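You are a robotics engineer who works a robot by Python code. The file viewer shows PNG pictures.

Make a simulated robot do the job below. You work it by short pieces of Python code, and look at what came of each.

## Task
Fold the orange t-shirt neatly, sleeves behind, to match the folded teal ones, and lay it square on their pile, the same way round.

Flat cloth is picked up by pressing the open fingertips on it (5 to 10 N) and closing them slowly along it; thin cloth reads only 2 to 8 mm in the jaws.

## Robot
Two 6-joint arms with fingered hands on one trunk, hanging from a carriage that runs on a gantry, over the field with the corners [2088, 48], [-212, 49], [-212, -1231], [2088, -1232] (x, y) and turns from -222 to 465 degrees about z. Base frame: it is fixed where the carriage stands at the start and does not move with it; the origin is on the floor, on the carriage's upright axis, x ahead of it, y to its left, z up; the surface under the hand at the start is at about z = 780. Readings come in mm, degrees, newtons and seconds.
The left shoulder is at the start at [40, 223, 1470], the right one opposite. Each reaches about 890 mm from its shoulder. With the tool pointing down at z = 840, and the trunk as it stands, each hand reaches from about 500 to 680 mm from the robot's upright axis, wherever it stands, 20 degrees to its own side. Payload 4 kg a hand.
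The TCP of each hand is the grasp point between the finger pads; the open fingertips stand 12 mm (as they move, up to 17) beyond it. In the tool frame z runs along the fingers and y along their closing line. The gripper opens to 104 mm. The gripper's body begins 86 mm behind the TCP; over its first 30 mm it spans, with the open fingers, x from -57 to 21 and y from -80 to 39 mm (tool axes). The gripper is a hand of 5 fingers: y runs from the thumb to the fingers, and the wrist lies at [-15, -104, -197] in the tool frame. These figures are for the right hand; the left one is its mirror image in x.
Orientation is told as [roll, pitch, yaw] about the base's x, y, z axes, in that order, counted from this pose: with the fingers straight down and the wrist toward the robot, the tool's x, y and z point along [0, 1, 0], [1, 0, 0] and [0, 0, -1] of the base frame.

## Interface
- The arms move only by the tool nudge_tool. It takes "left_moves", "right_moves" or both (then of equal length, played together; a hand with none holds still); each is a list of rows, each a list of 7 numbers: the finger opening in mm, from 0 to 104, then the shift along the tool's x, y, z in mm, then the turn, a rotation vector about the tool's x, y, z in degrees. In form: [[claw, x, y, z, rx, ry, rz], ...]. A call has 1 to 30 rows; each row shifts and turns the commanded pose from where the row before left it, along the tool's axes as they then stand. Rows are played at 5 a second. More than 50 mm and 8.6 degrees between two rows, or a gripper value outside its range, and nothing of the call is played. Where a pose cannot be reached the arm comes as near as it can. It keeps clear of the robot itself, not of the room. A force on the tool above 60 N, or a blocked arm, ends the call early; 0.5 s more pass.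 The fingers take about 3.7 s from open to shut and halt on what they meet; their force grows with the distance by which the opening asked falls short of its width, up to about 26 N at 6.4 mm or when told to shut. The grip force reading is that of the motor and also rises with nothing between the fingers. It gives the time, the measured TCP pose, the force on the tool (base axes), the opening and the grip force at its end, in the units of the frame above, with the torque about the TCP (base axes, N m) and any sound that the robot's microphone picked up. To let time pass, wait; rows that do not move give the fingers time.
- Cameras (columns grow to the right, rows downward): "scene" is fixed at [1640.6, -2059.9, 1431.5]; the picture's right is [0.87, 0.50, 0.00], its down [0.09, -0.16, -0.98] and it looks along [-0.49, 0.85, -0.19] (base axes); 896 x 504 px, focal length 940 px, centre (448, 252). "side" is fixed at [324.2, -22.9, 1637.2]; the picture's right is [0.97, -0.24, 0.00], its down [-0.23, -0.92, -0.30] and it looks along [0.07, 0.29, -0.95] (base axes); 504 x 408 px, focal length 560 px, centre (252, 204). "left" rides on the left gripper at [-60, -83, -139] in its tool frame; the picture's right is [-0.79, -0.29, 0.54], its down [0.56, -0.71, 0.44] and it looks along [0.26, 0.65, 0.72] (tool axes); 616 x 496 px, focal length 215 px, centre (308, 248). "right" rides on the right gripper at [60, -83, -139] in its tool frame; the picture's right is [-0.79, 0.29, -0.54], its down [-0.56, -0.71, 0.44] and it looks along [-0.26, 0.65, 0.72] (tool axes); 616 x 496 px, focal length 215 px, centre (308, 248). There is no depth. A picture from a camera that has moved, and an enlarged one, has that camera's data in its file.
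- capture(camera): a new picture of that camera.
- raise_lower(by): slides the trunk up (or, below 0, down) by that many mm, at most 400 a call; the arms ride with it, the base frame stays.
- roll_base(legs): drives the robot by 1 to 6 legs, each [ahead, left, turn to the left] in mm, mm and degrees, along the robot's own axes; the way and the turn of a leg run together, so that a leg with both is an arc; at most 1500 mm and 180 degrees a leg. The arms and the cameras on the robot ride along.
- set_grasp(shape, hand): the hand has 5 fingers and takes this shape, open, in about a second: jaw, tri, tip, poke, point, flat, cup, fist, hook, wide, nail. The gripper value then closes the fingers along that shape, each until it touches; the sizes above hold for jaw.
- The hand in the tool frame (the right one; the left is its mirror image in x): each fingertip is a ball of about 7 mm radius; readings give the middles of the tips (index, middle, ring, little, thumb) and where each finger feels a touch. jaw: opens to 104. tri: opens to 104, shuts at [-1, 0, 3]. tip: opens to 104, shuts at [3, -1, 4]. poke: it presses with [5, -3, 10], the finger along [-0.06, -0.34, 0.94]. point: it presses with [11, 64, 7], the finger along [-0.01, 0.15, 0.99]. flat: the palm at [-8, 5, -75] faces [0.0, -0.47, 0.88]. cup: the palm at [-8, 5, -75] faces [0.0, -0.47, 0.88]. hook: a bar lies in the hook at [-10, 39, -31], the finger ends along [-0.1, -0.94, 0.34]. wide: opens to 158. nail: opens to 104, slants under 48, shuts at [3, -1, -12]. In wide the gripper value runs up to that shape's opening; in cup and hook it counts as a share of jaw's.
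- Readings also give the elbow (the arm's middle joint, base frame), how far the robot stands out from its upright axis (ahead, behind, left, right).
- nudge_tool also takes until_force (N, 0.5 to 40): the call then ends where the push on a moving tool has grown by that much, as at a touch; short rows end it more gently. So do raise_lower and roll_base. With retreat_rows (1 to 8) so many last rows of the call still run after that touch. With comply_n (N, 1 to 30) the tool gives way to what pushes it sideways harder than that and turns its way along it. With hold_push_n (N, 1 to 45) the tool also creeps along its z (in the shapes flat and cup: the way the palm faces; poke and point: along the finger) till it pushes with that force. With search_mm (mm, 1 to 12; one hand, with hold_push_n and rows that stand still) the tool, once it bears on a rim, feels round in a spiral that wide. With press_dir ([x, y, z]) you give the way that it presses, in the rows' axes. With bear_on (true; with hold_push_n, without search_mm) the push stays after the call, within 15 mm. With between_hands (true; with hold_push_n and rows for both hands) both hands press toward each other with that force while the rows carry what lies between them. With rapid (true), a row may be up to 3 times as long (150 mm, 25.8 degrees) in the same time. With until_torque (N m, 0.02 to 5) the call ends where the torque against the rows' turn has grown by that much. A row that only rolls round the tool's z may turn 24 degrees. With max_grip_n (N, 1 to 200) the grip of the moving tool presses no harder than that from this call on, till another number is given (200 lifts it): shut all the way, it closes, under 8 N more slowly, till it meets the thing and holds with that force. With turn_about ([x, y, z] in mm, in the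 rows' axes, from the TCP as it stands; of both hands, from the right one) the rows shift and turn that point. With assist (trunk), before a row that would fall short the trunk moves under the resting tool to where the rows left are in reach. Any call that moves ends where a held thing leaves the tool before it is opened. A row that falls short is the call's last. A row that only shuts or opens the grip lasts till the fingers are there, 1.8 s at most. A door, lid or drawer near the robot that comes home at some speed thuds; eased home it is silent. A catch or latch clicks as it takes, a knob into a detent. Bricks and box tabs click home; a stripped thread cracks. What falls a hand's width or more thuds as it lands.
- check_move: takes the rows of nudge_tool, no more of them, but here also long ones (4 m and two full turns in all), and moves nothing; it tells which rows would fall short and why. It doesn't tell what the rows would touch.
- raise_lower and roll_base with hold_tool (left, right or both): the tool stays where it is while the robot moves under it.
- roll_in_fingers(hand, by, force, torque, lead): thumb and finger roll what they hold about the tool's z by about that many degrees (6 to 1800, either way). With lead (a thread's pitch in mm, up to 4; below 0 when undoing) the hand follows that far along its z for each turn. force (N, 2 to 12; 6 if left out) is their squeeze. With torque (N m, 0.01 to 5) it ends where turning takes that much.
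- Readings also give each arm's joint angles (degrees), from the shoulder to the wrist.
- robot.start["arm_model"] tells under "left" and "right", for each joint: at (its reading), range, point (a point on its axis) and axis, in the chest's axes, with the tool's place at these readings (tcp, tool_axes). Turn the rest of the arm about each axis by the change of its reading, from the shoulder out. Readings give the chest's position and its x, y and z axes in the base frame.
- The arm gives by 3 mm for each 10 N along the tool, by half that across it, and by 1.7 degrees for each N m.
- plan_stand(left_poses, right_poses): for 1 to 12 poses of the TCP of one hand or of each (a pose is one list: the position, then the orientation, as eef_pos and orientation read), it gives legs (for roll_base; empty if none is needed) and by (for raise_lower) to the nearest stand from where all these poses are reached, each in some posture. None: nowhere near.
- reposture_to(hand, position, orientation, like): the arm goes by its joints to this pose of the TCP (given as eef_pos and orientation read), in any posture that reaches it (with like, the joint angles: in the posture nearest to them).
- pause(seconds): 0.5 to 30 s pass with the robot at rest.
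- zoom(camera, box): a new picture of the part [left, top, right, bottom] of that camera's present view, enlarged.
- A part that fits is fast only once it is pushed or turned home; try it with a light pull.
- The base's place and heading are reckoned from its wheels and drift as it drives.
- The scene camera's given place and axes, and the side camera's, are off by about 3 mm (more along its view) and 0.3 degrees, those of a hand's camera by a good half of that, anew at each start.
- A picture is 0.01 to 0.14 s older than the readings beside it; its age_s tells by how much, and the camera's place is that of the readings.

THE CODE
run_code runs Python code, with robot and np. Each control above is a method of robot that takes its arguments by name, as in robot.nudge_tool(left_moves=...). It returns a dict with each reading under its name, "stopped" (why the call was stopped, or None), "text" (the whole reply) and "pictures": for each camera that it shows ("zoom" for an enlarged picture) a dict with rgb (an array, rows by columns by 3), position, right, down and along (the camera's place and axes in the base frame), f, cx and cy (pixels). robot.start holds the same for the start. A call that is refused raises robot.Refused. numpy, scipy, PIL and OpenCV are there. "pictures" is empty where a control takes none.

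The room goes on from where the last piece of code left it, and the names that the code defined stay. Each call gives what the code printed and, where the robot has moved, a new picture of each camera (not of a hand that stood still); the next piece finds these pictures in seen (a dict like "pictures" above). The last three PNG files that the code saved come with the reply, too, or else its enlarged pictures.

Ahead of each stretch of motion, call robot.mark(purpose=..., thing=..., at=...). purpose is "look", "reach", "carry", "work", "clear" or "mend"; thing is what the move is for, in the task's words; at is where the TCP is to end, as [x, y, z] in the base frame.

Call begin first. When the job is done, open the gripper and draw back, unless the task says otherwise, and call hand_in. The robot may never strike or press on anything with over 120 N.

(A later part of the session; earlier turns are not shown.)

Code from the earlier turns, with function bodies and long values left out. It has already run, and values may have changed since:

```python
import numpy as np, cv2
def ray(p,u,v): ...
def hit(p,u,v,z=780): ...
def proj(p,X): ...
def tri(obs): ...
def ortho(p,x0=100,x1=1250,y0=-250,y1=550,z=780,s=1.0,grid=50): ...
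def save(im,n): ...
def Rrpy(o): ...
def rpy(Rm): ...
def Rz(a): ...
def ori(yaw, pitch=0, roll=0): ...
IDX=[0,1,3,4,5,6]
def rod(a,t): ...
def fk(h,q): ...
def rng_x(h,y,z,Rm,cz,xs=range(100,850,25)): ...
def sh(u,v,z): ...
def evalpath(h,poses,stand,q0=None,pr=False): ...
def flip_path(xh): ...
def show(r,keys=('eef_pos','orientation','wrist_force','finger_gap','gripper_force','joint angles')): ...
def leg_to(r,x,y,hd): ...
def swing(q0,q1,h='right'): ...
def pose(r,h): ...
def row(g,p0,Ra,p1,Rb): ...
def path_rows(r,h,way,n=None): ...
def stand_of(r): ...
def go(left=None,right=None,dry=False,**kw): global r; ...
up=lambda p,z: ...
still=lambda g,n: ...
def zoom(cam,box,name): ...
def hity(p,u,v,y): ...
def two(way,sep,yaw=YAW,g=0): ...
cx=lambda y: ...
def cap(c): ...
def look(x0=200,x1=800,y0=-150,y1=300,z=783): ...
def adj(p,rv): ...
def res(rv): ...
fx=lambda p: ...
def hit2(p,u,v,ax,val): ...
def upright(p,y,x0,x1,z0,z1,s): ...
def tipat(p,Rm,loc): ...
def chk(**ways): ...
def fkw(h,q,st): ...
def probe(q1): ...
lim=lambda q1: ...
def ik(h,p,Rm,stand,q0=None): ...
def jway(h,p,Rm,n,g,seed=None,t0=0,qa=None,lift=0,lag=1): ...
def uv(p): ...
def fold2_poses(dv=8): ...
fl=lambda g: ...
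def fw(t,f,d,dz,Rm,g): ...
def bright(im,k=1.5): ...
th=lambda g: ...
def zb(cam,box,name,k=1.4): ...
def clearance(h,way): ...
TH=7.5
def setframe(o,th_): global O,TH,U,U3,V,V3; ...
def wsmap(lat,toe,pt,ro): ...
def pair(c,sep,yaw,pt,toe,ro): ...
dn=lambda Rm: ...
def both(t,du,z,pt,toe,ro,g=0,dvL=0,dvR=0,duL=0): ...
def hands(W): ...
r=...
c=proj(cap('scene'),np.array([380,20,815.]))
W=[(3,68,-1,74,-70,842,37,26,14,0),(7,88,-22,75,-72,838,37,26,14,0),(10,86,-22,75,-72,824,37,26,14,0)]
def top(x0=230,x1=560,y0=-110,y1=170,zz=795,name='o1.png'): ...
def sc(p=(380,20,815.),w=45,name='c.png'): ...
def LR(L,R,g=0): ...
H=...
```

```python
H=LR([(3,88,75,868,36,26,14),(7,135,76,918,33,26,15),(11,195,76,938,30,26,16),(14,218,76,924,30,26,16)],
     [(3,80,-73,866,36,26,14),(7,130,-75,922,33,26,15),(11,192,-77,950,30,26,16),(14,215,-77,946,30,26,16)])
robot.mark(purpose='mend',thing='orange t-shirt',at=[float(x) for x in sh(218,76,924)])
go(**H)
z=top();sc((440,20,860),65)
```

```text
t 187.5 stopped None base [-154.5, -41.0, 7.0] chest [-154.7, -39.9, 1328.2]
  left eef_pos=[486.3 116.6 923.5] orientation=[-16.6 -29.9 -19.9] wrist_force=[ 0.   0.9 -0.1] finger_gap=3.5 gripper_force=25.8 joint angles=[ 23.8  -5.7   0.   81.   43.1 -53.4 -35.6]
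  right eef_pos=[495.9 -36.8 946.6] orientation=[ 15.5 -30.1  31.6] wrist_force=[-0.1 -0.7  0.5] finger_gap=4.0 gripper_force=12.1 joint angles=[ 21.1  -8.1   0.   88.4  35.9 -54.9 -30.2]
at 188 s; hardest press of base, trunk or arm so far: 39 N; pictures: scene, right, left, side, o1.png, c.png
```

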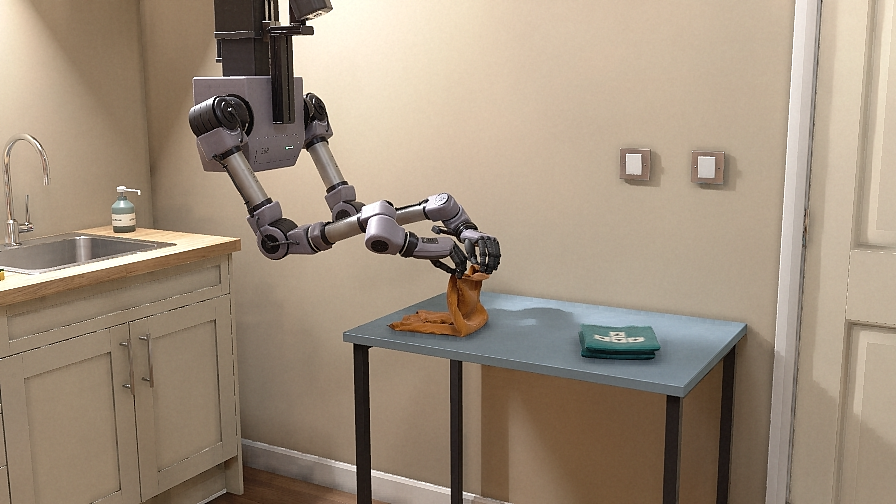

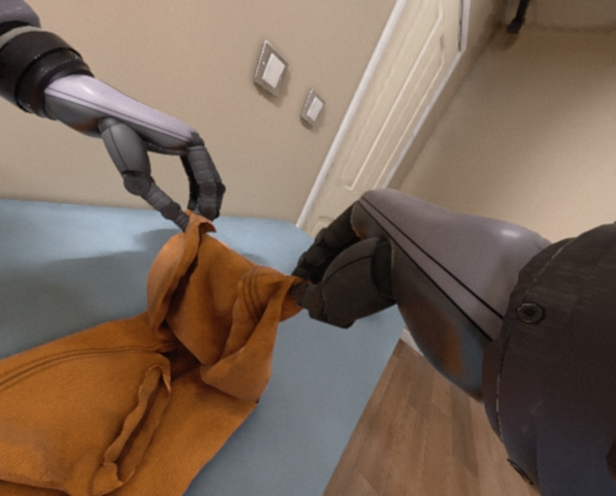

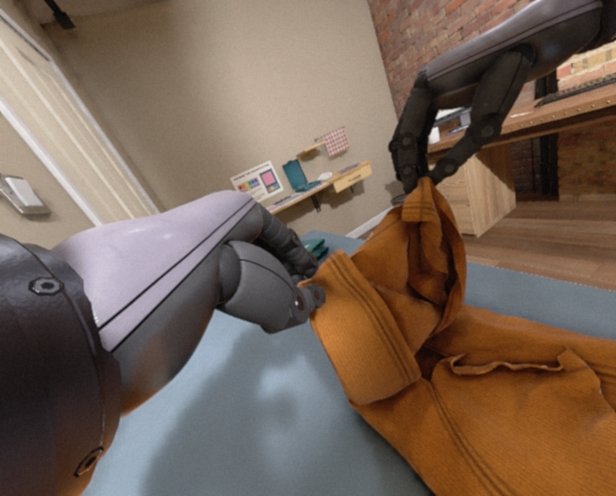

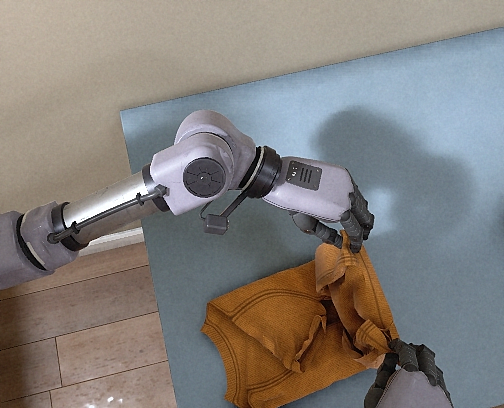

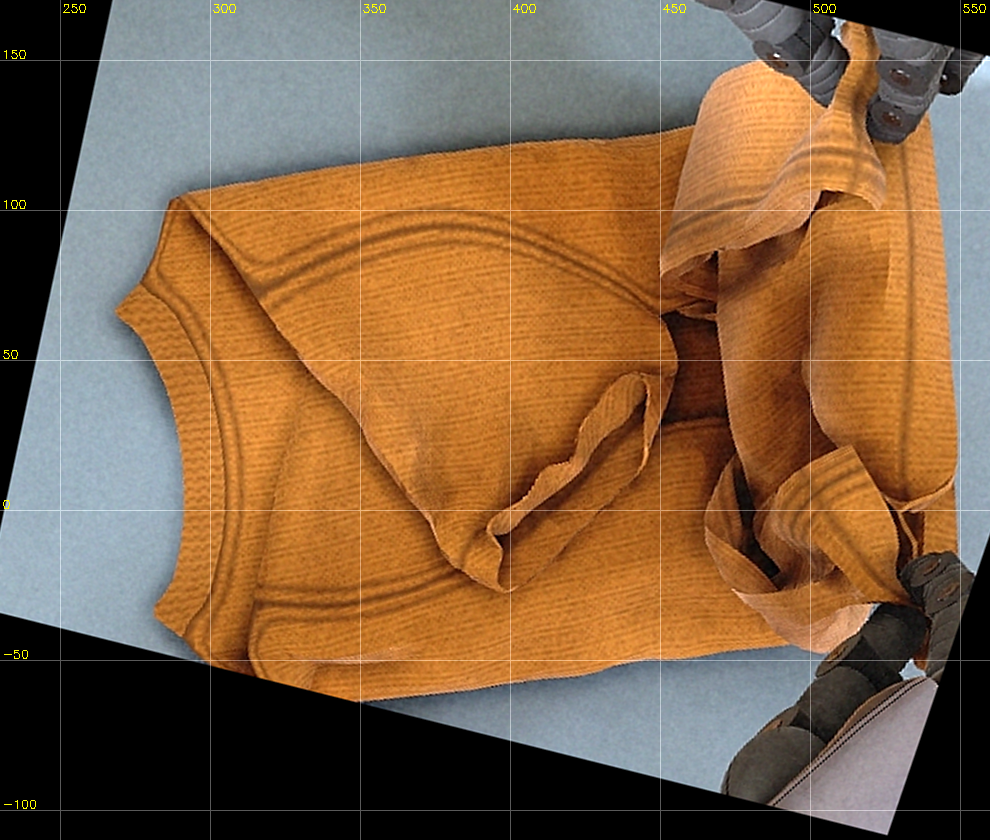

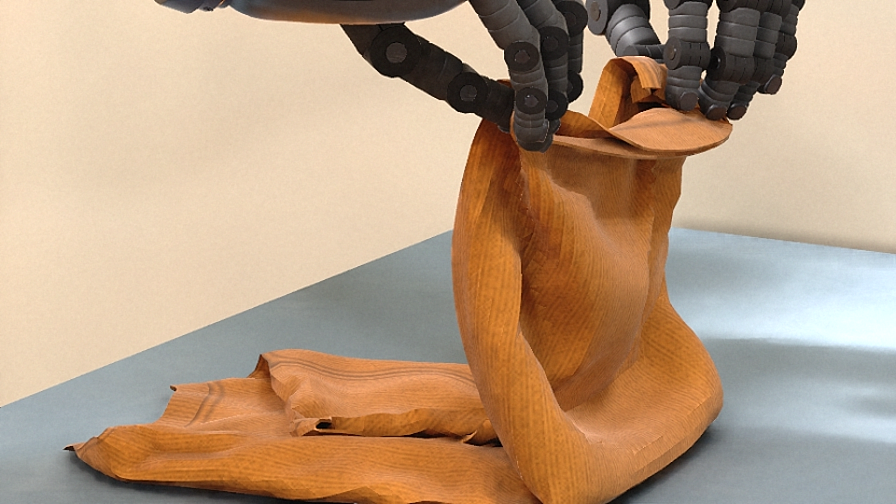

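```python
for j in robot.start['arm_model']['left']['joints'] if 'joints' in robot.start['arm_model']['left'] else robot.start['arm_model']['left']: print(j if isinstance(j,str) else j['range'])
for pt in (37,45,52,58,65):
  for toe,ro in ((26,14),(26,5),(18,5),(18,-5),(12,0)):
    out=[]
    for dz in (0,-60):
      st=list(stand_of(r))
      o=[]
      for h,p,R in (('left',sh(92,76,830),ori(TH-toe,pt,-ro)),('right',sh(66,-75,830),ori(TH+toe,pt,ro))):
        o.append(evalpath(h,[(p-np.array([0,0,dz]),R)],stand_of(r),np.array(r[h+'_joint angles'])[IDX]))
      out.append([float(x[0]) for x in o])
    R=ori(TH-toe,pt,-ro);p=sh(92,76,830)
    print(pt,toe,ro,out,'cam',(p+R@np.array([-60,-83,-139])).round(0),'thumbbase',(p+R@np.array([0,-68,-90])).round(0),'wrist',(p+R@np.array([15,-104,-197])).round(0))
```

```text
at
range
point
axis
slides
tcp
tool_axes
37 26 14 [[7.0, 3.3], [4.8, 0.1]] cam [205. 136. 899.] thumbbase [268. 162. 859.] wrist [198. 231. 917.]
37 26 5 [[1.8, -2.6], [-1.4, -6.9]] cam [200. 113. 895.] thumbbase [261. 149. 861.] wrist [184. 204. 923.]
37 18 5 [[-3.2, -7.9], [-7.2, -3.1]] cam [200.  91. 895.] thumbbase [256. 135. 861.] wrist [171. 179. 923.]
37 18 -5 [[-9.5, -7.7], [-7.7, -24.9]] cam [201.  66. 886.] thumbbase [253. 120. 861.] wrist [162. 146. 925.]
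37 12 0 [[-10.3, -10.2], [-10.3, -27.5]] cam [204.  61. 891.] thumbbase [252. 116. 861.] wrist [161. 142. 925.]
45 26 14 [[10.5, 7.2], [8.1, 3.9]] cam [197. 139. 877.] thumbbase [265. 163. 844.] wrist [189. 235. 889.]
45 26 5 [[5.7, 1.9], [2.2, -2.9]] cam [193. 116. 873.] thumbbase [258. 150. 845.] wrist [173. 208. 894.]
45 18 5 [[1.0, -3.3], [-3.7, -9.3]] cam [193.  92. 873.] thumbbase [253. 136. 845.] wrist [161. 181. 894.]
45 18 -5 [[-5.0, -9.4], [-10.8, -11.8]] cam [195.  67. 866.] thumbbase [249. 120. 845.] wrist [151. 148. 896.]
45 12 0 [[-5.9, -10.3], [-11.9, -14.8]] cam [197.  62. 870.] thumbbase [249. 117. 846.] wrist [150. 143. 896.]
52 26 14 [[13.5, 10.9], [11.4, 7.7]] cam [193. 140. 857.] thumbbase [264. 163. 830.] wrist [184. 237. 863.]
52 26 5 [[9.8, 6.7], [6.1, 1.6]] cam [189. 117. 853.] thumbbase [257. 151. 832.] wrist [168. 210. 868.]
52 18 5 [[6.1, 2.8], [0.6, -4.4]] cam [189.  93. 853.] thumbbase [252. 136. 832.] wrist [155. 183. 868.]
52 18 -5 [[2.0, -0.8], [-6.0, -11.0]] cam [192.  68. 847.] thumbbase [248. 121. 832.] wrist [145. 150. 870.]
52 12 0 [[1.6, -0.8], [-7.2, -12.0]] cam [193.  63. 850.] thumbbase [248. 117. 832.] wrist [144. 144. 869.]
58 26 14 [[15.4, 13.4], [14.1, 11.1]] cam [192. 141. 839.] thumbbase [265. 163. 819.] wrist [181. 237. 841.]
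58 26 5 [[12.8, 10.4], [9.9, 6.1]] cam [188. 118. 836.] thumbbase [258. 151. 820.] wrist [165. 211. 845.]
58 18 5 [[10.3, 7.9], [5.4, 1.3]] cam [188.  93. 836.] thumbbase [252. 136. 820.] wrist [152. 183. 845.]
58 18 -5 [[7.7, 5.3], [0.3, -3.4]] cam [191.  68. 830.] thumbbase [249. 121. 820.] wrist [142. 150. 846.]
58 12 0 [[7.4, 5.0], [-0.4, -3.8]] cam [192.  63. 833.] thumbbase [248. 117. 820.] wrist [141. 144. 846.]
65 26 14 [[16.5, 14.8], [16.4, 14.2]] cam [192. 141. 818.] thumbbase [267. 162. 805.] wrist [182. 237. 815.]
65 26 5 [[14.5, 12.5], [13.5, 10.9]] cam [188. 117. 816.] thumbbase [260. 150. 806.] wrist [165. 212. 818.]
65 18 5 [[12.2, 10.0], [10.6, 7.7]] cam [188.  93. 816.] thumbbase [254. 135. 806.] wrist [152. 183. 818.]
65 18 -5 [[9.3, 6.8], [7.5, 4.4]] cam [192.  68. 811.] thumbbase [251. 120. 806.] wrist [142. 150. 819.]
65 12 0 [[8.0, 4.1], [7.1, 4.0]] cam [193.  63. 814.] thumbbase [250. 116. 806.] wrist [141. 144. 819.]
at 188 s; hardest press of base, trunk or arm so far: 39 N; pictures: none, as the robot has not moved
```

```python
H=LR([(5,200,76,950,46,26,15),(10,145,76,930,56,26,14),(15,100,76,875,60,26,14)],
     [(5,195,-77,960,46,26,15),(10,135,-76,935,56,26,14),(15,85,-76,878,60,26,14)])
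print(clearance('left',H['left']),clearance('right',H['right']))
robot.mark(purpose='work',thing='orange t-shirt',at=[float(x) for x in sh(100,76,875)])
go(**H)
z=top();sc((420,20,830),55)
```

```text
(array([246., 247., 248., 248., 248., 247., 246., 245., 244., 242., 242., 241., 240., 239., 238.]), 878) (array([-157., -159., -161., -163., -165., -166., -167., -169., -170., -171., -172., -173., -174., -175., -176.]), 881)
t 191.2 stopped None base [-154.5, -41.1, 7.0] chest [-154.5, -40.0, 1328.2]
  left eef_pos=[367.3 105.2 875.1] orientation=[-13.6 -60.1 -21.3] wrist_force=[ 0.2  1.2 -0.8] finger_gap=3.5 gripper_force=26.3 joint angles=[  0.2   4.3   0.   86.7 109.8 -41.  -97. ]
  right eef_pos=[367.4 -48.8 878.1] orientation=[ 14.1 -60.1  31.3] wrist_force=[ 0.  -1.2  0.2] finger_gap=4.0 gripper_force=12.6 joint angles=[ -4.8   2.    0.   92.6 108.1 -36.8 -97.2]
at 192 s; hardest press of base, trunk or arm so far: 39 N; pictures: scene, right, left, side, o1.png, c.png
```

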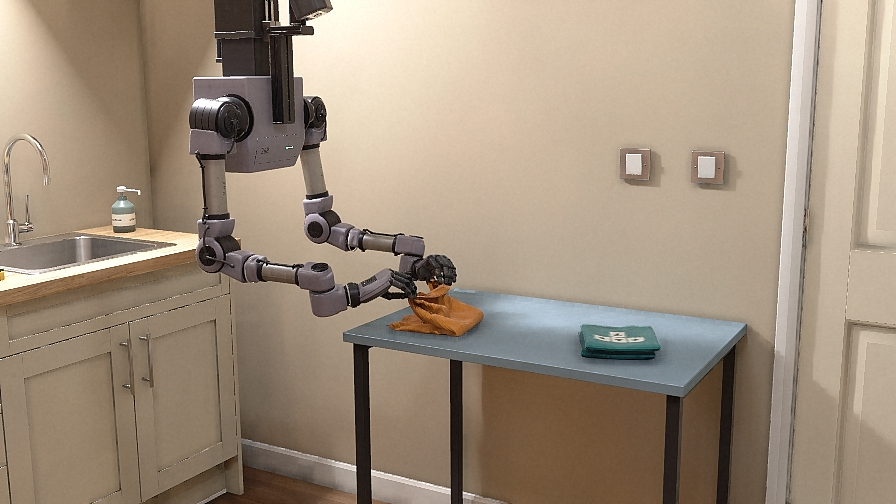

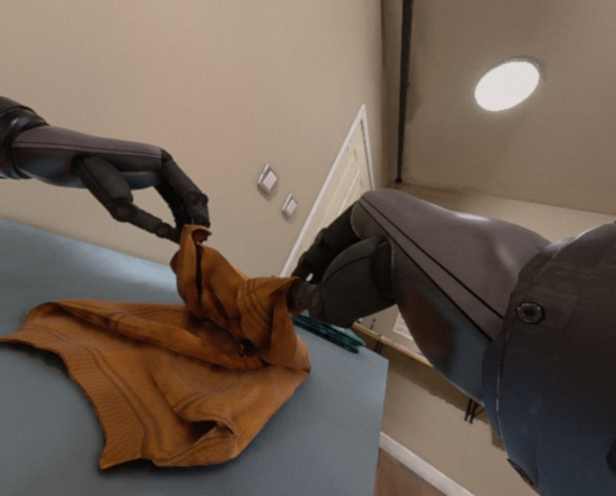

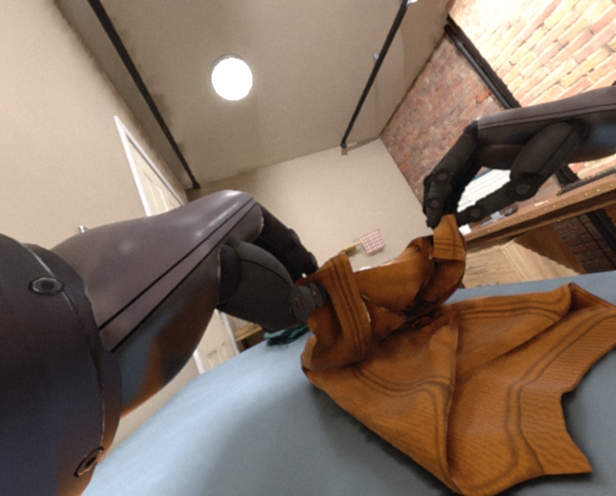

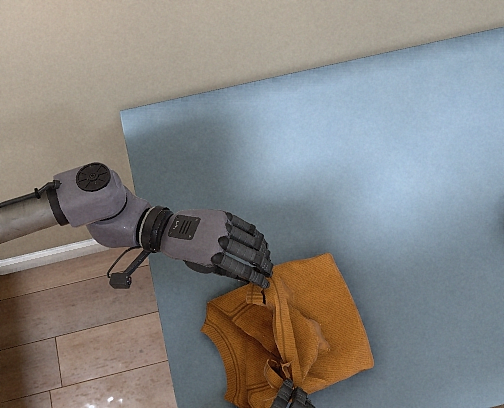

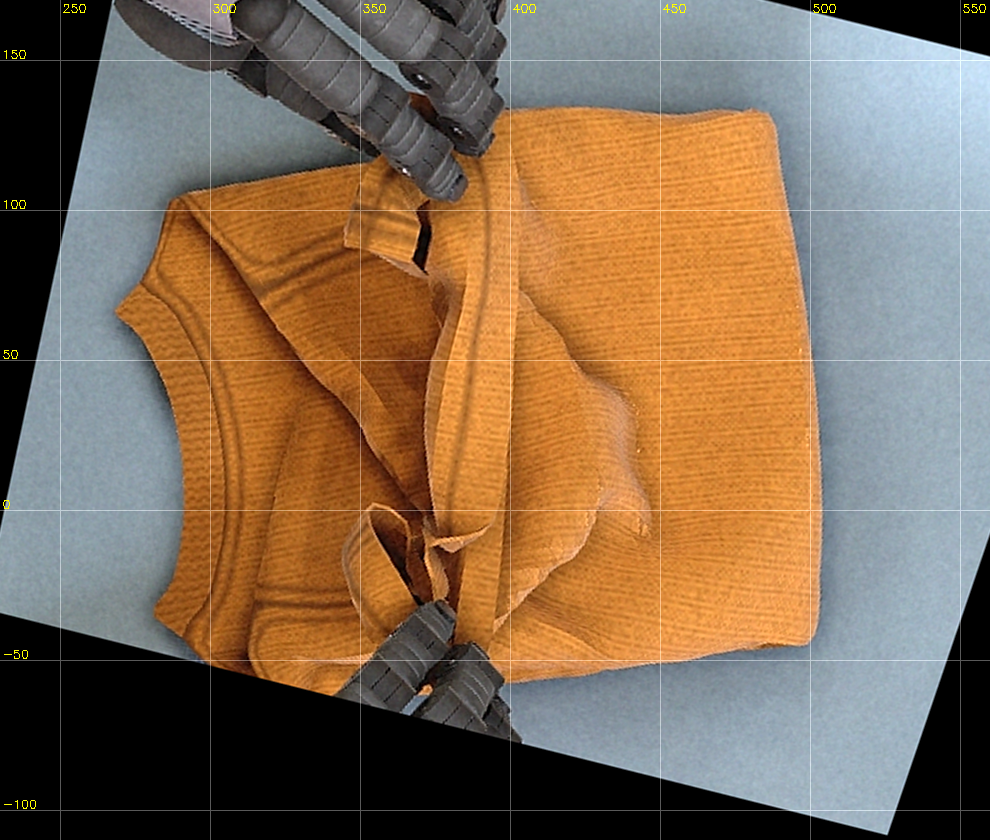

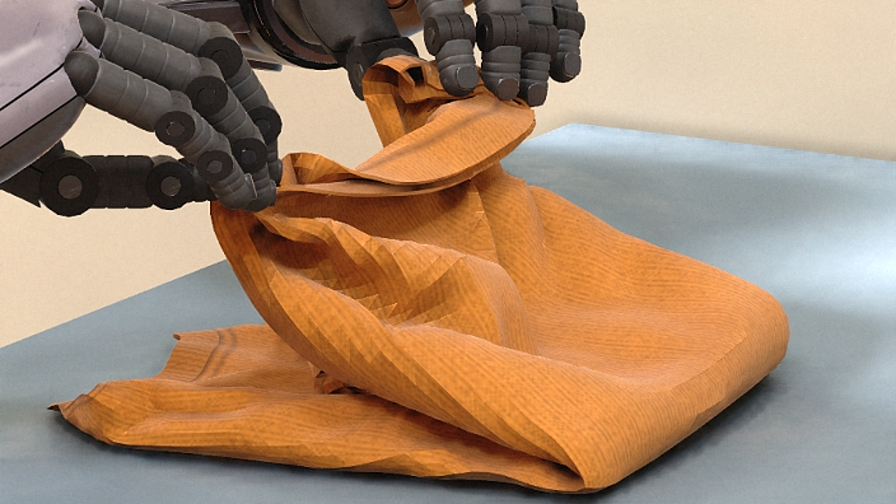

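```python
show(r)
print(uv(r['left_eef_pos']),uv(r['right_eef_pos']))
H=LR([(4,87,76,850,60,26,14),(8,80,76,830,60,26,14)],
     [(4,70,-76,852,60,26,14),(8,62,-76,830,60,26,14)])
print(clearance('left',H['left']),clearance('right',H['right']))
for h in ('left','right'):
    t,p,R,g=H[h][-1];s=-1 if h=='left' else 1
    print(h,'cam',(p+R@np.array([60*s,-83,-139])).round(0),'wrist',(p+R@np.array([-15*s,-104,-197])).round(0),'flange',(p+R@np.array([-15*s,-72,-136])).round(0))
```

```text
t 191.2 stopped None base [-154.5, -41.1, 7.0] chest [-154.5, -40.0, 1328.2]
  left eef_pos=[367.3 105.2 875.1] orientation=[-13.6 -60.1 -21.3] wrist_force=[ 0.2  1.2 -0.8] finger_gap=3.5 gripper_force=26.3 joint angles=[  0.2   4.3   0.   86.7 109.8 -41.  -97. ]
  right eef_pos=[367.4 -48.8 878.1] orientation=[ 14.1 -60.1  31.3] wrist_force=[ 0.  -1.2  0.2] finger_gap=4.0 gripper_force=12.6 joint angles=[ -4.8   2.    0.   92.6 108.1 -36.8 -97.2]
[99.5 76.7] [ 85.1 -76.6]
(array([239., 238., 238., 237., 237., 237., 237., 236.]), 833) (array([-177., -177., -178., -178., -178., -178., -178., -179.]), 833)
left cam [179. 140. 833.] wrist [169. 236. 834.] flange [227. 199. 832.]
right cam [ 186. -118.  833.] wrist [ 194. -215.  834.] flange [ 244. -167.  832.]
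at 192 s; hardest press of base, trunk or arm so far: 39 N; pictures: none, as the robot has not moved
```

```python
robot.mark(purpose='work',thing='orange t-shirt',at=[float(x) for x in sh(80,76,830)])
go(**H)
z=top();sc((400,20,815),48)
```

```text
t 193.5 stopped None base [-154.5, -41.1, 7.0] chest [-154.6, -40.0, 1328.2]
  left eef_pos=[348.6 102.  830. ] orientation=[-13.6 -60.1 -20.9] wrist_force=[-0.2  1.  -0.7] finger_gap=3.5 gripper_force=26.0 joint angles=[   0.4    4.8    0.    77.   119.9  -44.6 -110. ]
  right eef_pos=[344.3 -49.8 829.7] orientation=[ 14.1 -60.1  31.4] wrist_force=[ 0.1 -1.4  0.2] finger_gap=4.0 gripper_force=11.7 joint angles=[  -4.9    3.2    0.    82.3  121.   -41.3 -112.3]
at 194 s; hardest press of base, trunk or arm so far: 39 N; pictures: scene, right, left, side, o1.png, c.png
```

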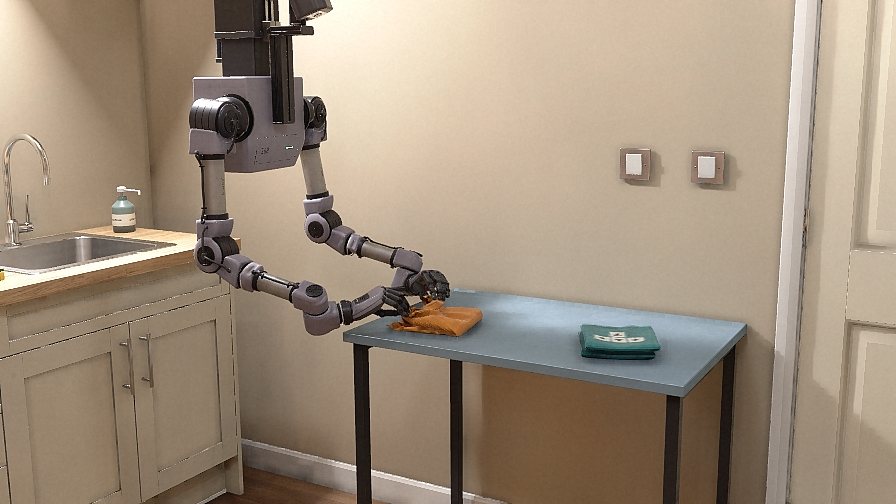

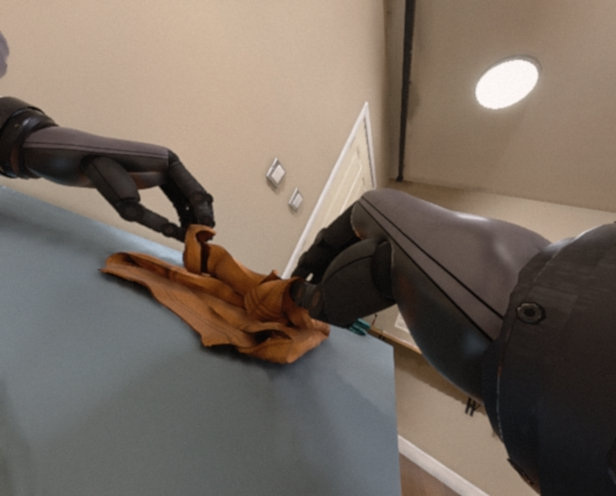

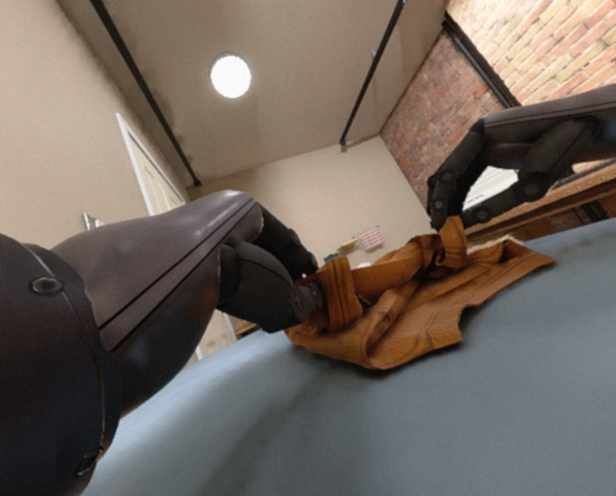

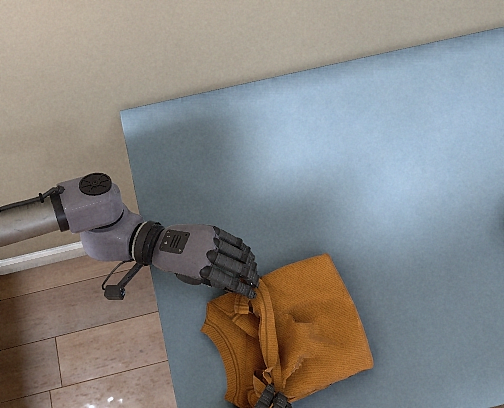

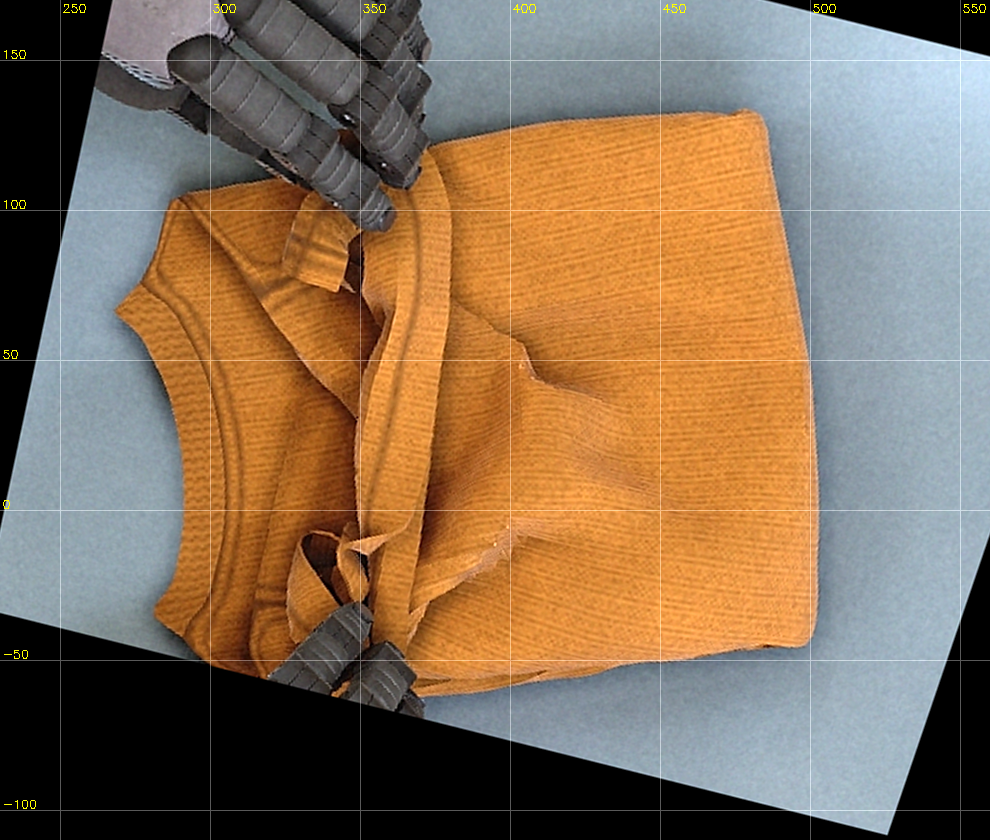

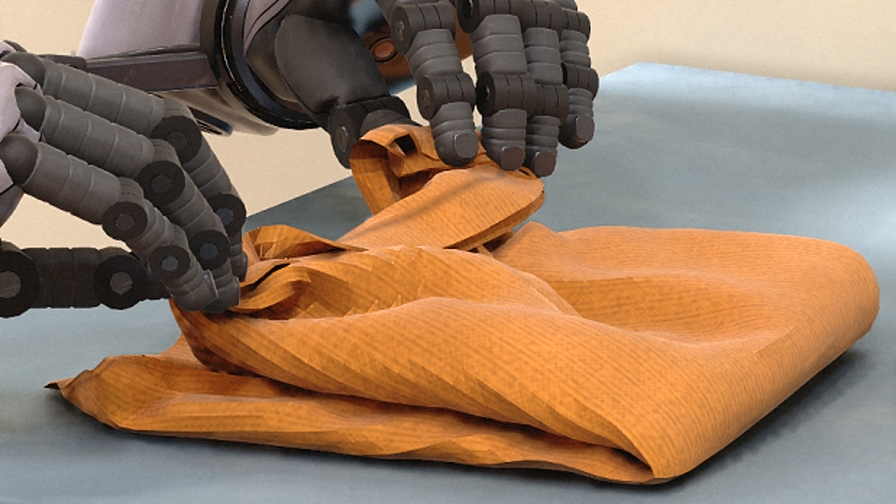

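```python
def LRg(L,R):
    return dict(left=[(t,sh(u,v,z),ori(TH-toe,pt,-ro),g) for t,u,v,z,pt,toe,ro,g in L],right=[(t,sh(u,v,z),ori(TH+toe,pt,ro),g) for t,u,v,z,pt,toe,ro,g in R])
H=LRg([(2,80,76,831,60,26,14,14),(6,74,78,837,60,26,14,30),(11,42,96,850,58,26,14,34),(17,50,118,905,45,26,14,34)],
      [(2,62,-76,831,60,26,14,14),(6,56,-78,837,60,26,14,30),(11,26,-96,850,58,26,14,34),(17,45,-118,905,45,26,14,34)])
print(clearance('left',H['left']),clearance('right',H['right']))
robot.mark(purpose='clear',thing='orange t-shirt',at=[float(x) for x in sh(50,118,905)])
go(**H)
z=top();sc((390,20,810),48)
```

```text
(array([236., 236., 237., 237., 237., 238., 239., 242., 245., 249., 253., 256., 259., 262., 266., 269., 273.]), 834) (array([-178., -179., -179., -179., -180., -181., -183., -187., -192., -197., -202., -205., -208., -211., -213., -216., -218.]), 833)
t 197.4 stopped None base [-154.5, -41.0, 7.0] chest [-154.7, -39.9, 1328.2]
  left eef_pos=[313.3 142.3 904.9] orientation=[-14.6 -44.7 -20.1] wrist_force=[-0.1  1.  -0.8] finger_gap=34.2 gripper_force=0.0 joint angles=[ -9.7   5.5   0.  111.7  69.8 -41.3 -52.3]
  right eef_pos=[331.3 -93.5 905.5] orientation=[ 14.2 -44.6  31.2] wrist_force=[-0.1 -0.7  0.3] finger_gap=33.0 gripper_force=0.0 joint angles=[-12.8   0.8   0.  114.7  63.6 -40.  -51.2]
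at 197 s; hardest press of base, trunk or arm so far: 39 N; pictures: scene, right, left, side, o1.png, c.png
```

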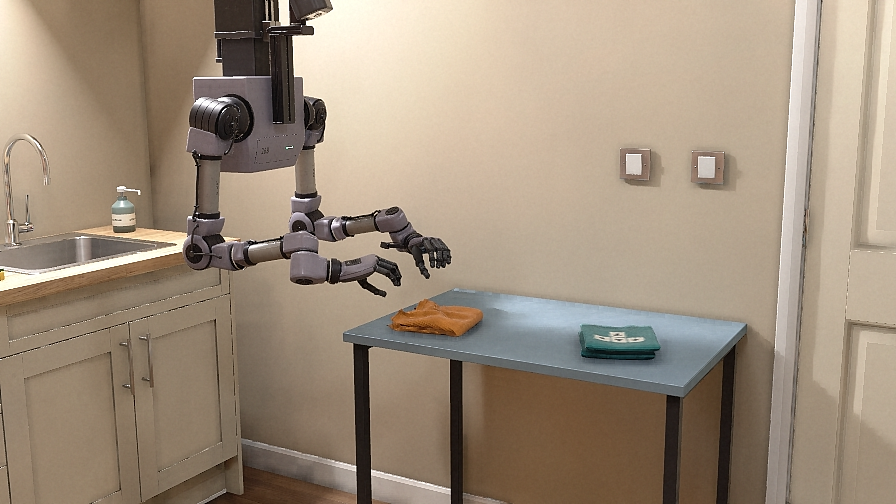

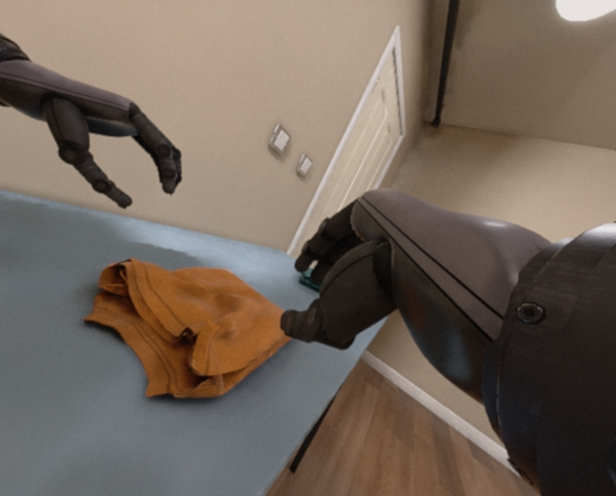

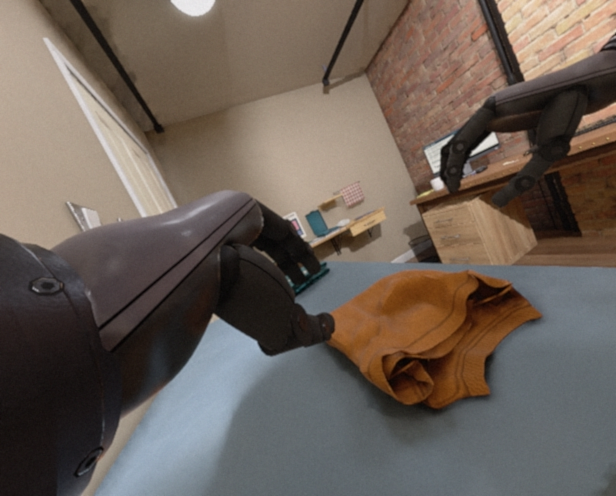

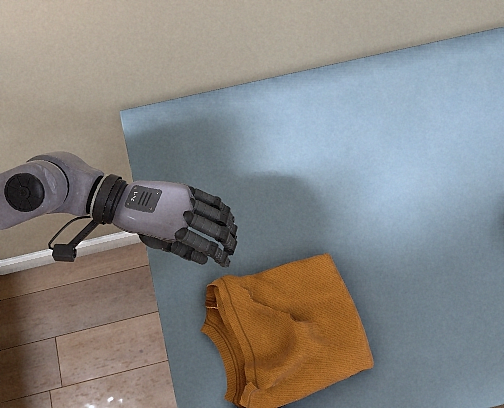

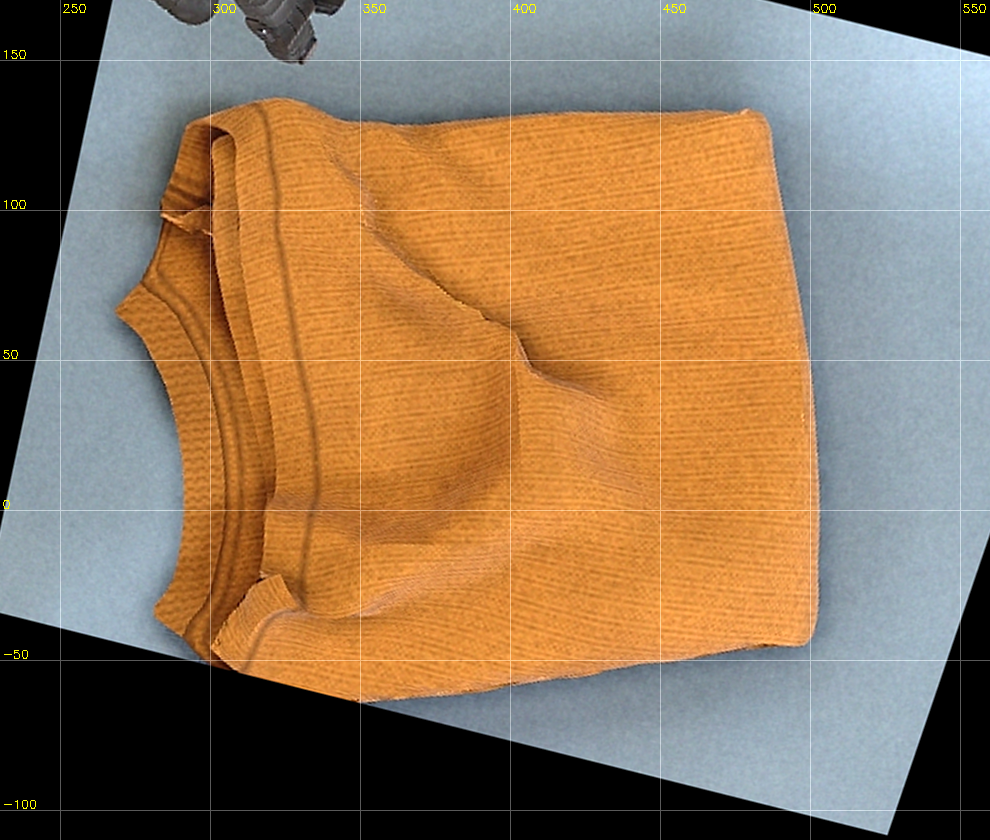

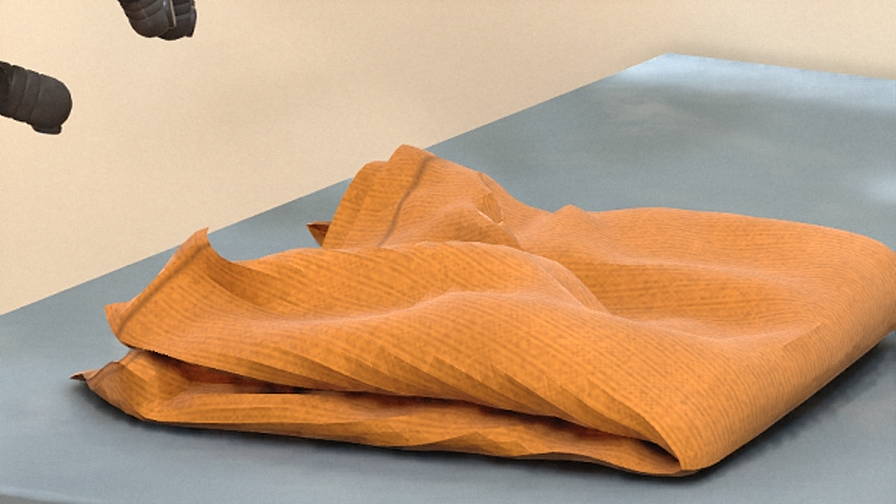

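```python
a=zb('left',[320,245,550,430],'a.png',1.7);b=zb('right',[70,235,300,420],'b.png',1.7)
s_=sc((390,20,810),48)
```

```text
at 197 s; hardest press of base, trunk or arm so far: 39 N; pictures: a.png, b.png, c.png
```

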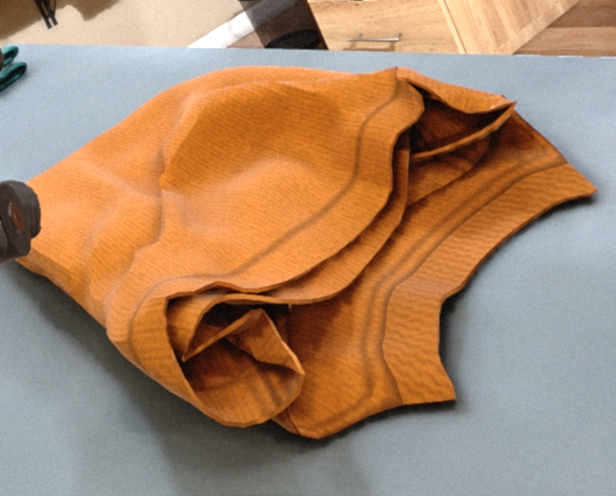

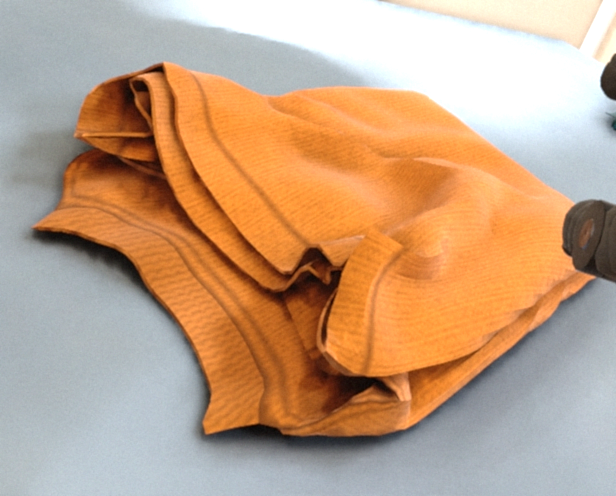

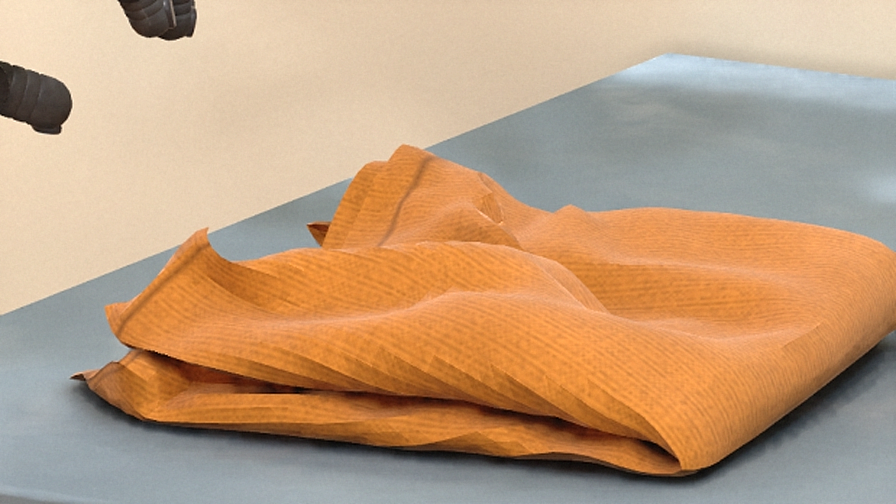

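```python
zs=robot.zoom(camera='side',box=[190,260,290,340])['pictures']['zoom'];save(bright(zs['rgb'],1.5),'s.png')
a2=zb('left',[365,335,455,415],'a.png',1.9);b2=zb('right',[85,245,175,320],'b.png',1.9)
```

```text
at 197 s; hardest press of base, trunk or arm so far: 39 N; pictures: s.png, a.png, b.png
```

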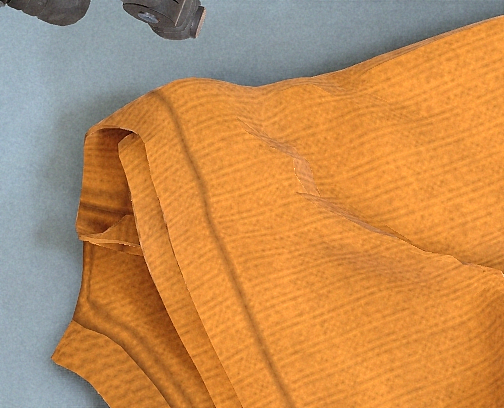

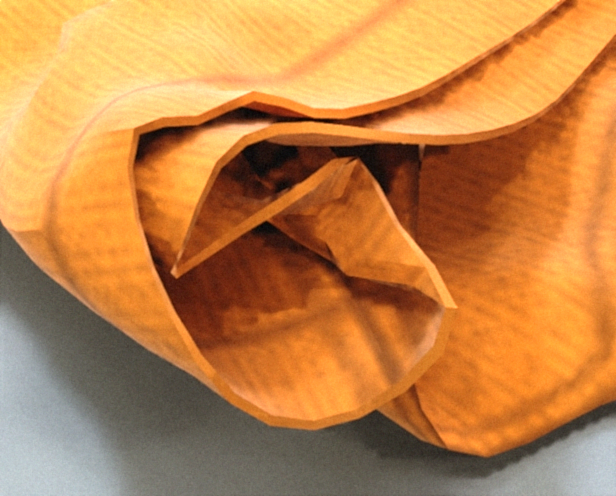

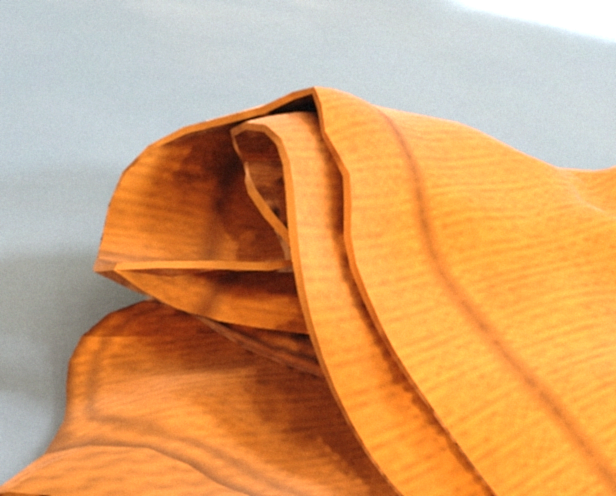

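```python
for n,o in dict(seam=[(a2,453,305),(b2,98,268),(zs,80,236)],top=[(a2,135,130),(b2,315,90),(zs,138,133)]).items():
    X,e=tri(o);print(n,X.round(1),uv(X).round(1),e)
X,e=tri([(a,400,68),(b,372,232)]);print('near pleat tip',X.round(1),uv(X).round(),e)
X,e=tri([(a,515,103),(b,328,368)]);print('near corner',X.round(1),uv(X).round(),e)
X,e=tri([(a,597,192),(b,205,432)]);print('near collar tip',X.round(1),uv(X).round(),e)
X,e=tri([(a,455,400),(b,34,228)]);print('far collar tip',X.round(1),uv(X).round(),e)
X,e=tri([(a,318,437),(b,75,157)]);print('far shoulder',X.round(1),uv(X).round(),e)
for u_,v_ in ((405,436),(412,410)): q=hit(b,u_,v_,785);print('near shoulder',q.round(),uv(q).round())
```

```text
seam [284.2  96.2 803.8] [15.9 75.5] [array([-8.7,  6.6]), array([-1.8, -4.4]), array([1. , 5.8])]
top [309.6 115.1 828.8] [43. 92.] [array([-16.1,   6.6]), array([-17.6,  -8.2]), array([ 8.1, 11.4])]
near pleat tip [322.4 -26.  835.1] [ 42. -50.] [array([0.9, 0.7]), array([ 0.9, -0.9])]
near corner [303.3 -50.1 808.2] [ 21. -72.] [array([1.6, 1. ]), array([ 1.6, -1.6])]
near collar tip [281.8 -37.  784.2] [  1. -57.] [array([-3.9, -1.9]), array([-4. ,  3.3])]
far collar tip [269.3  65.2 784.5] [-2. 46.] [array([-5.5, -4.3]), array([-5. ,  2.5])]
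far shoulder [285.9  99.9 788.8] [18. 79.] [array([-11.8, -12.4]), array([-11.1,   5.5])]
near shoulder [329. -69. 785.] [ 45. -93.]
near shoulder [337. -62. 785.] [ 54. -87.]
at 197 s; hardest press of base, trunk or arm so far: 39 N; pictures: none, as the robot has not moved
```

```python
z=robot.zoom(camera='side',box=[300,240,400,390])['pictures']['zoom']
im=ortho(z,430,540,-70,150,794,4.0,10);save(bright(im,1.4),'o1.png')
for toe,pt,ro in ((15,-6,14),(18,-6,14),(20,-6,14),(15,-3,16),(18,-4,18),(20,-4,14)):
    H=LRg([(8,130,95,895,22,24,14,44),(16,200,70,850,2,toe+2,ro,52),(21,208,66,806,pt,toe,ro,52),(23,208,66,793,pt,toe,ro,52),(27,183,72,796,pt,toe,ro,0)],
          [(8,128,-92,895,22,24,14,44),(16,200,-62,850,2,toe+2,ro,52),(21,207,-58,806,pt,toe,ro,52),(23,207,-58,793,pt,toe,ro,52),(27,182,-64,796,pt,toe,ro,0)])
    print(toe,pt,ro,[evalpath(h,path_rows(r,h,H[h])[1],stand_of(r),np.array(r[h+'_joint angles'])[IDX]) for h in H], robot.check_move(left_moves=path_rows(r,'left',H['left'])[0],right_moves=path_rows(r,'right',H['right'])[0])['text'][:160].split('\n')[0])
```

```text
15 -6 14 [(np.float64(0.4), 44, 7), (np.float64(-2.7), 43, 7)] right hand would fall short: row 9, 10, 11, 12, 13, 14, 15, 16, 17, 18, 19, 20, 21 (row 9: the arm would meet the robot's body; short by 11.0 mm and 3.0 degrees
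18 -6 14 [(np.float64(1.0), 44, 7), (np.float64(-2.2), 43, 7)] right hand would fall short: row 9, 10, 11, 12, 13, 14, 15, 16, 17, 18, 19, 20, 21 (row 9: the arm would meet the robot's body; short by 10.0 mm and 2.0 degrees
20 -6 14 [(np.float64(1.3), 44, 7), (np.float64(-1.9), 43, 7)] right hand would fall short: row 9, 10, 11, 12, 13, 14, 15, 16, 17, 18, 19, 20, 21 (row 9: the arm would meet the robot's body; short by 10.0 mm and 2.0 degrees
15 -3 16 [(np.float64(0.9), 44, 7), (np.float64(-2.2), 43, 7)] right hand would fall short: row 9, 10, 11, 12, 13, 14, 15, 16, 17, 18, 19, 20, 21 (row 9: the arm would meet the robot's body; short by 10.0 mm and 2.0 degrees
18 -4 18 [(np.float64(1.7), 44, 7), (np.float64(-1.3), 43, 7)] right hand would fall short: row 9, 10, 11, 12, 13, 14, 15, 16, 17, 18, 19, 20, 21 (row 9: the arm would meet the robot's body; short by 10.0 mm and 2.0 degrees
20 -4 14 [(np.float64(1.3), 44, 7), (np.float64(-1.9), 43, 7)] right hand would fall short: row 9, 10, 11, 12, 13, 14, 15, 16, 17, 18, 19, 20, 21 (row 9: the arm would meet the robot's body; short by 10.0 mm and 2.0 degrees
at 197 s; hardest press of base, trunk or arm so far: 39 N; pictures: scene, side, o1.png
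```

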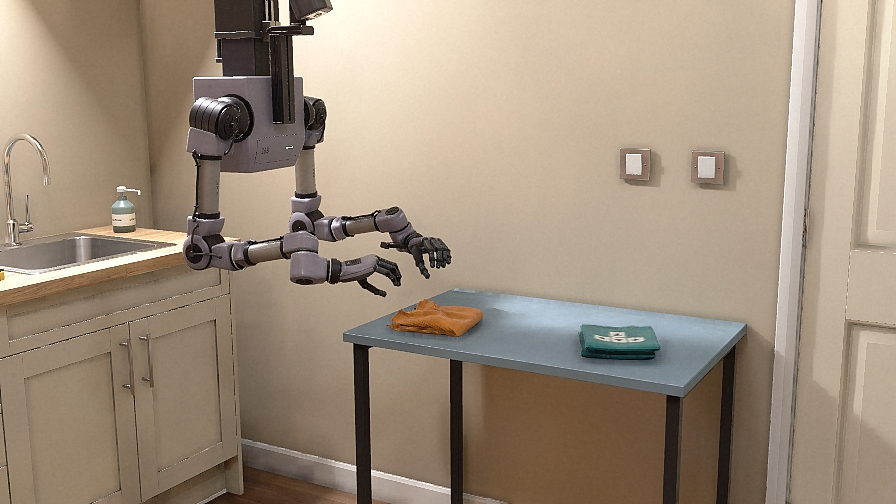

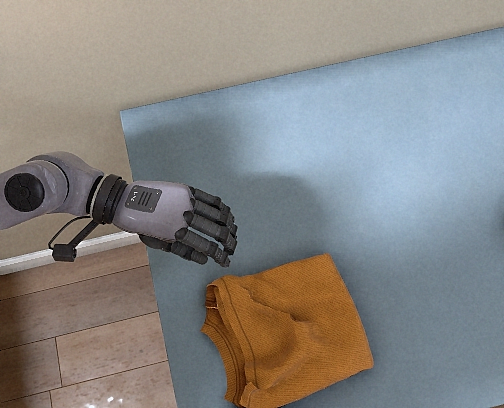

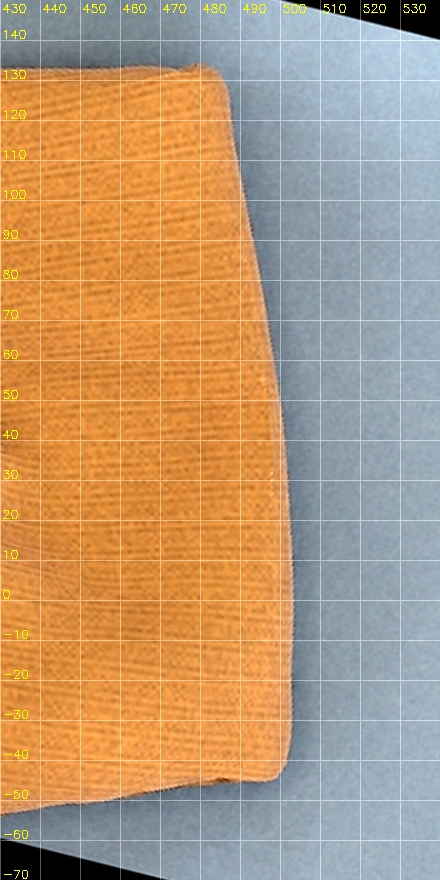

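```python
def ev(H):
    return [evalpath(h,path_rows(r,h,H[h])[1],stand_of(r),np.array(r[h+'_joint angles'])[IDX]) for h in H], robot.check_move(**{h+'_moves':path_rows(r,h,H[h])[0] for h in H})['text'][:200].split('\n')[0]
for toe,pt,ro in ((15,-6,14),(18,-6,14),(18,-4,16),(20,-5,16),(20,-3,18)):
    H=LRg([(8,140,100,885,30,26,18,44),(15,205,76,842,10,toe+5,ro+3,52),(20,208,67,808,pt,toe,ro,52),(22,208,67,793,pt,toe,ro,52),(27,183,73,796,pt,toe,ro,0)],
          [(8,140,-98,885,30,26,18,44),(15,205,-70,842,10,toe+5,ro+3,52),(20,209,-60,808,pt,toe,ro,52),(22,209,-60,793,pt,toe,ro,52),(27,184,-66,796,pt,toe,ro,0)])
    print(toe,pt,ro,ev(H))
```

```text
15 -6 14 ([(np.float64(3.6), 43, 6), (np.float64(1.7), 42, 5)], 'every row is in reach')
18 -6 14 ([(np.float64(4.3), 43, 6), (np.float64(2.4), 42, 6)], 'every row is in reach')
18 -4 16 ([(np.float64(5.0), 43, 5), (np.float64(3.0), 42, 5)], 'every row is in reach')
20 -5 16 ([(np.float64(5.6), 43, 5), (np.float64(3.6), 42, 5)], 'every row is in reach')
20 -3 18 ([(np.float64(6.3), 43, 5), (np.float64(4.3), 42, 5)], 'every row is in reach')
at 197 s; hardest press of base, trunk or arm so far: 39 N; pictures: scene, side
```

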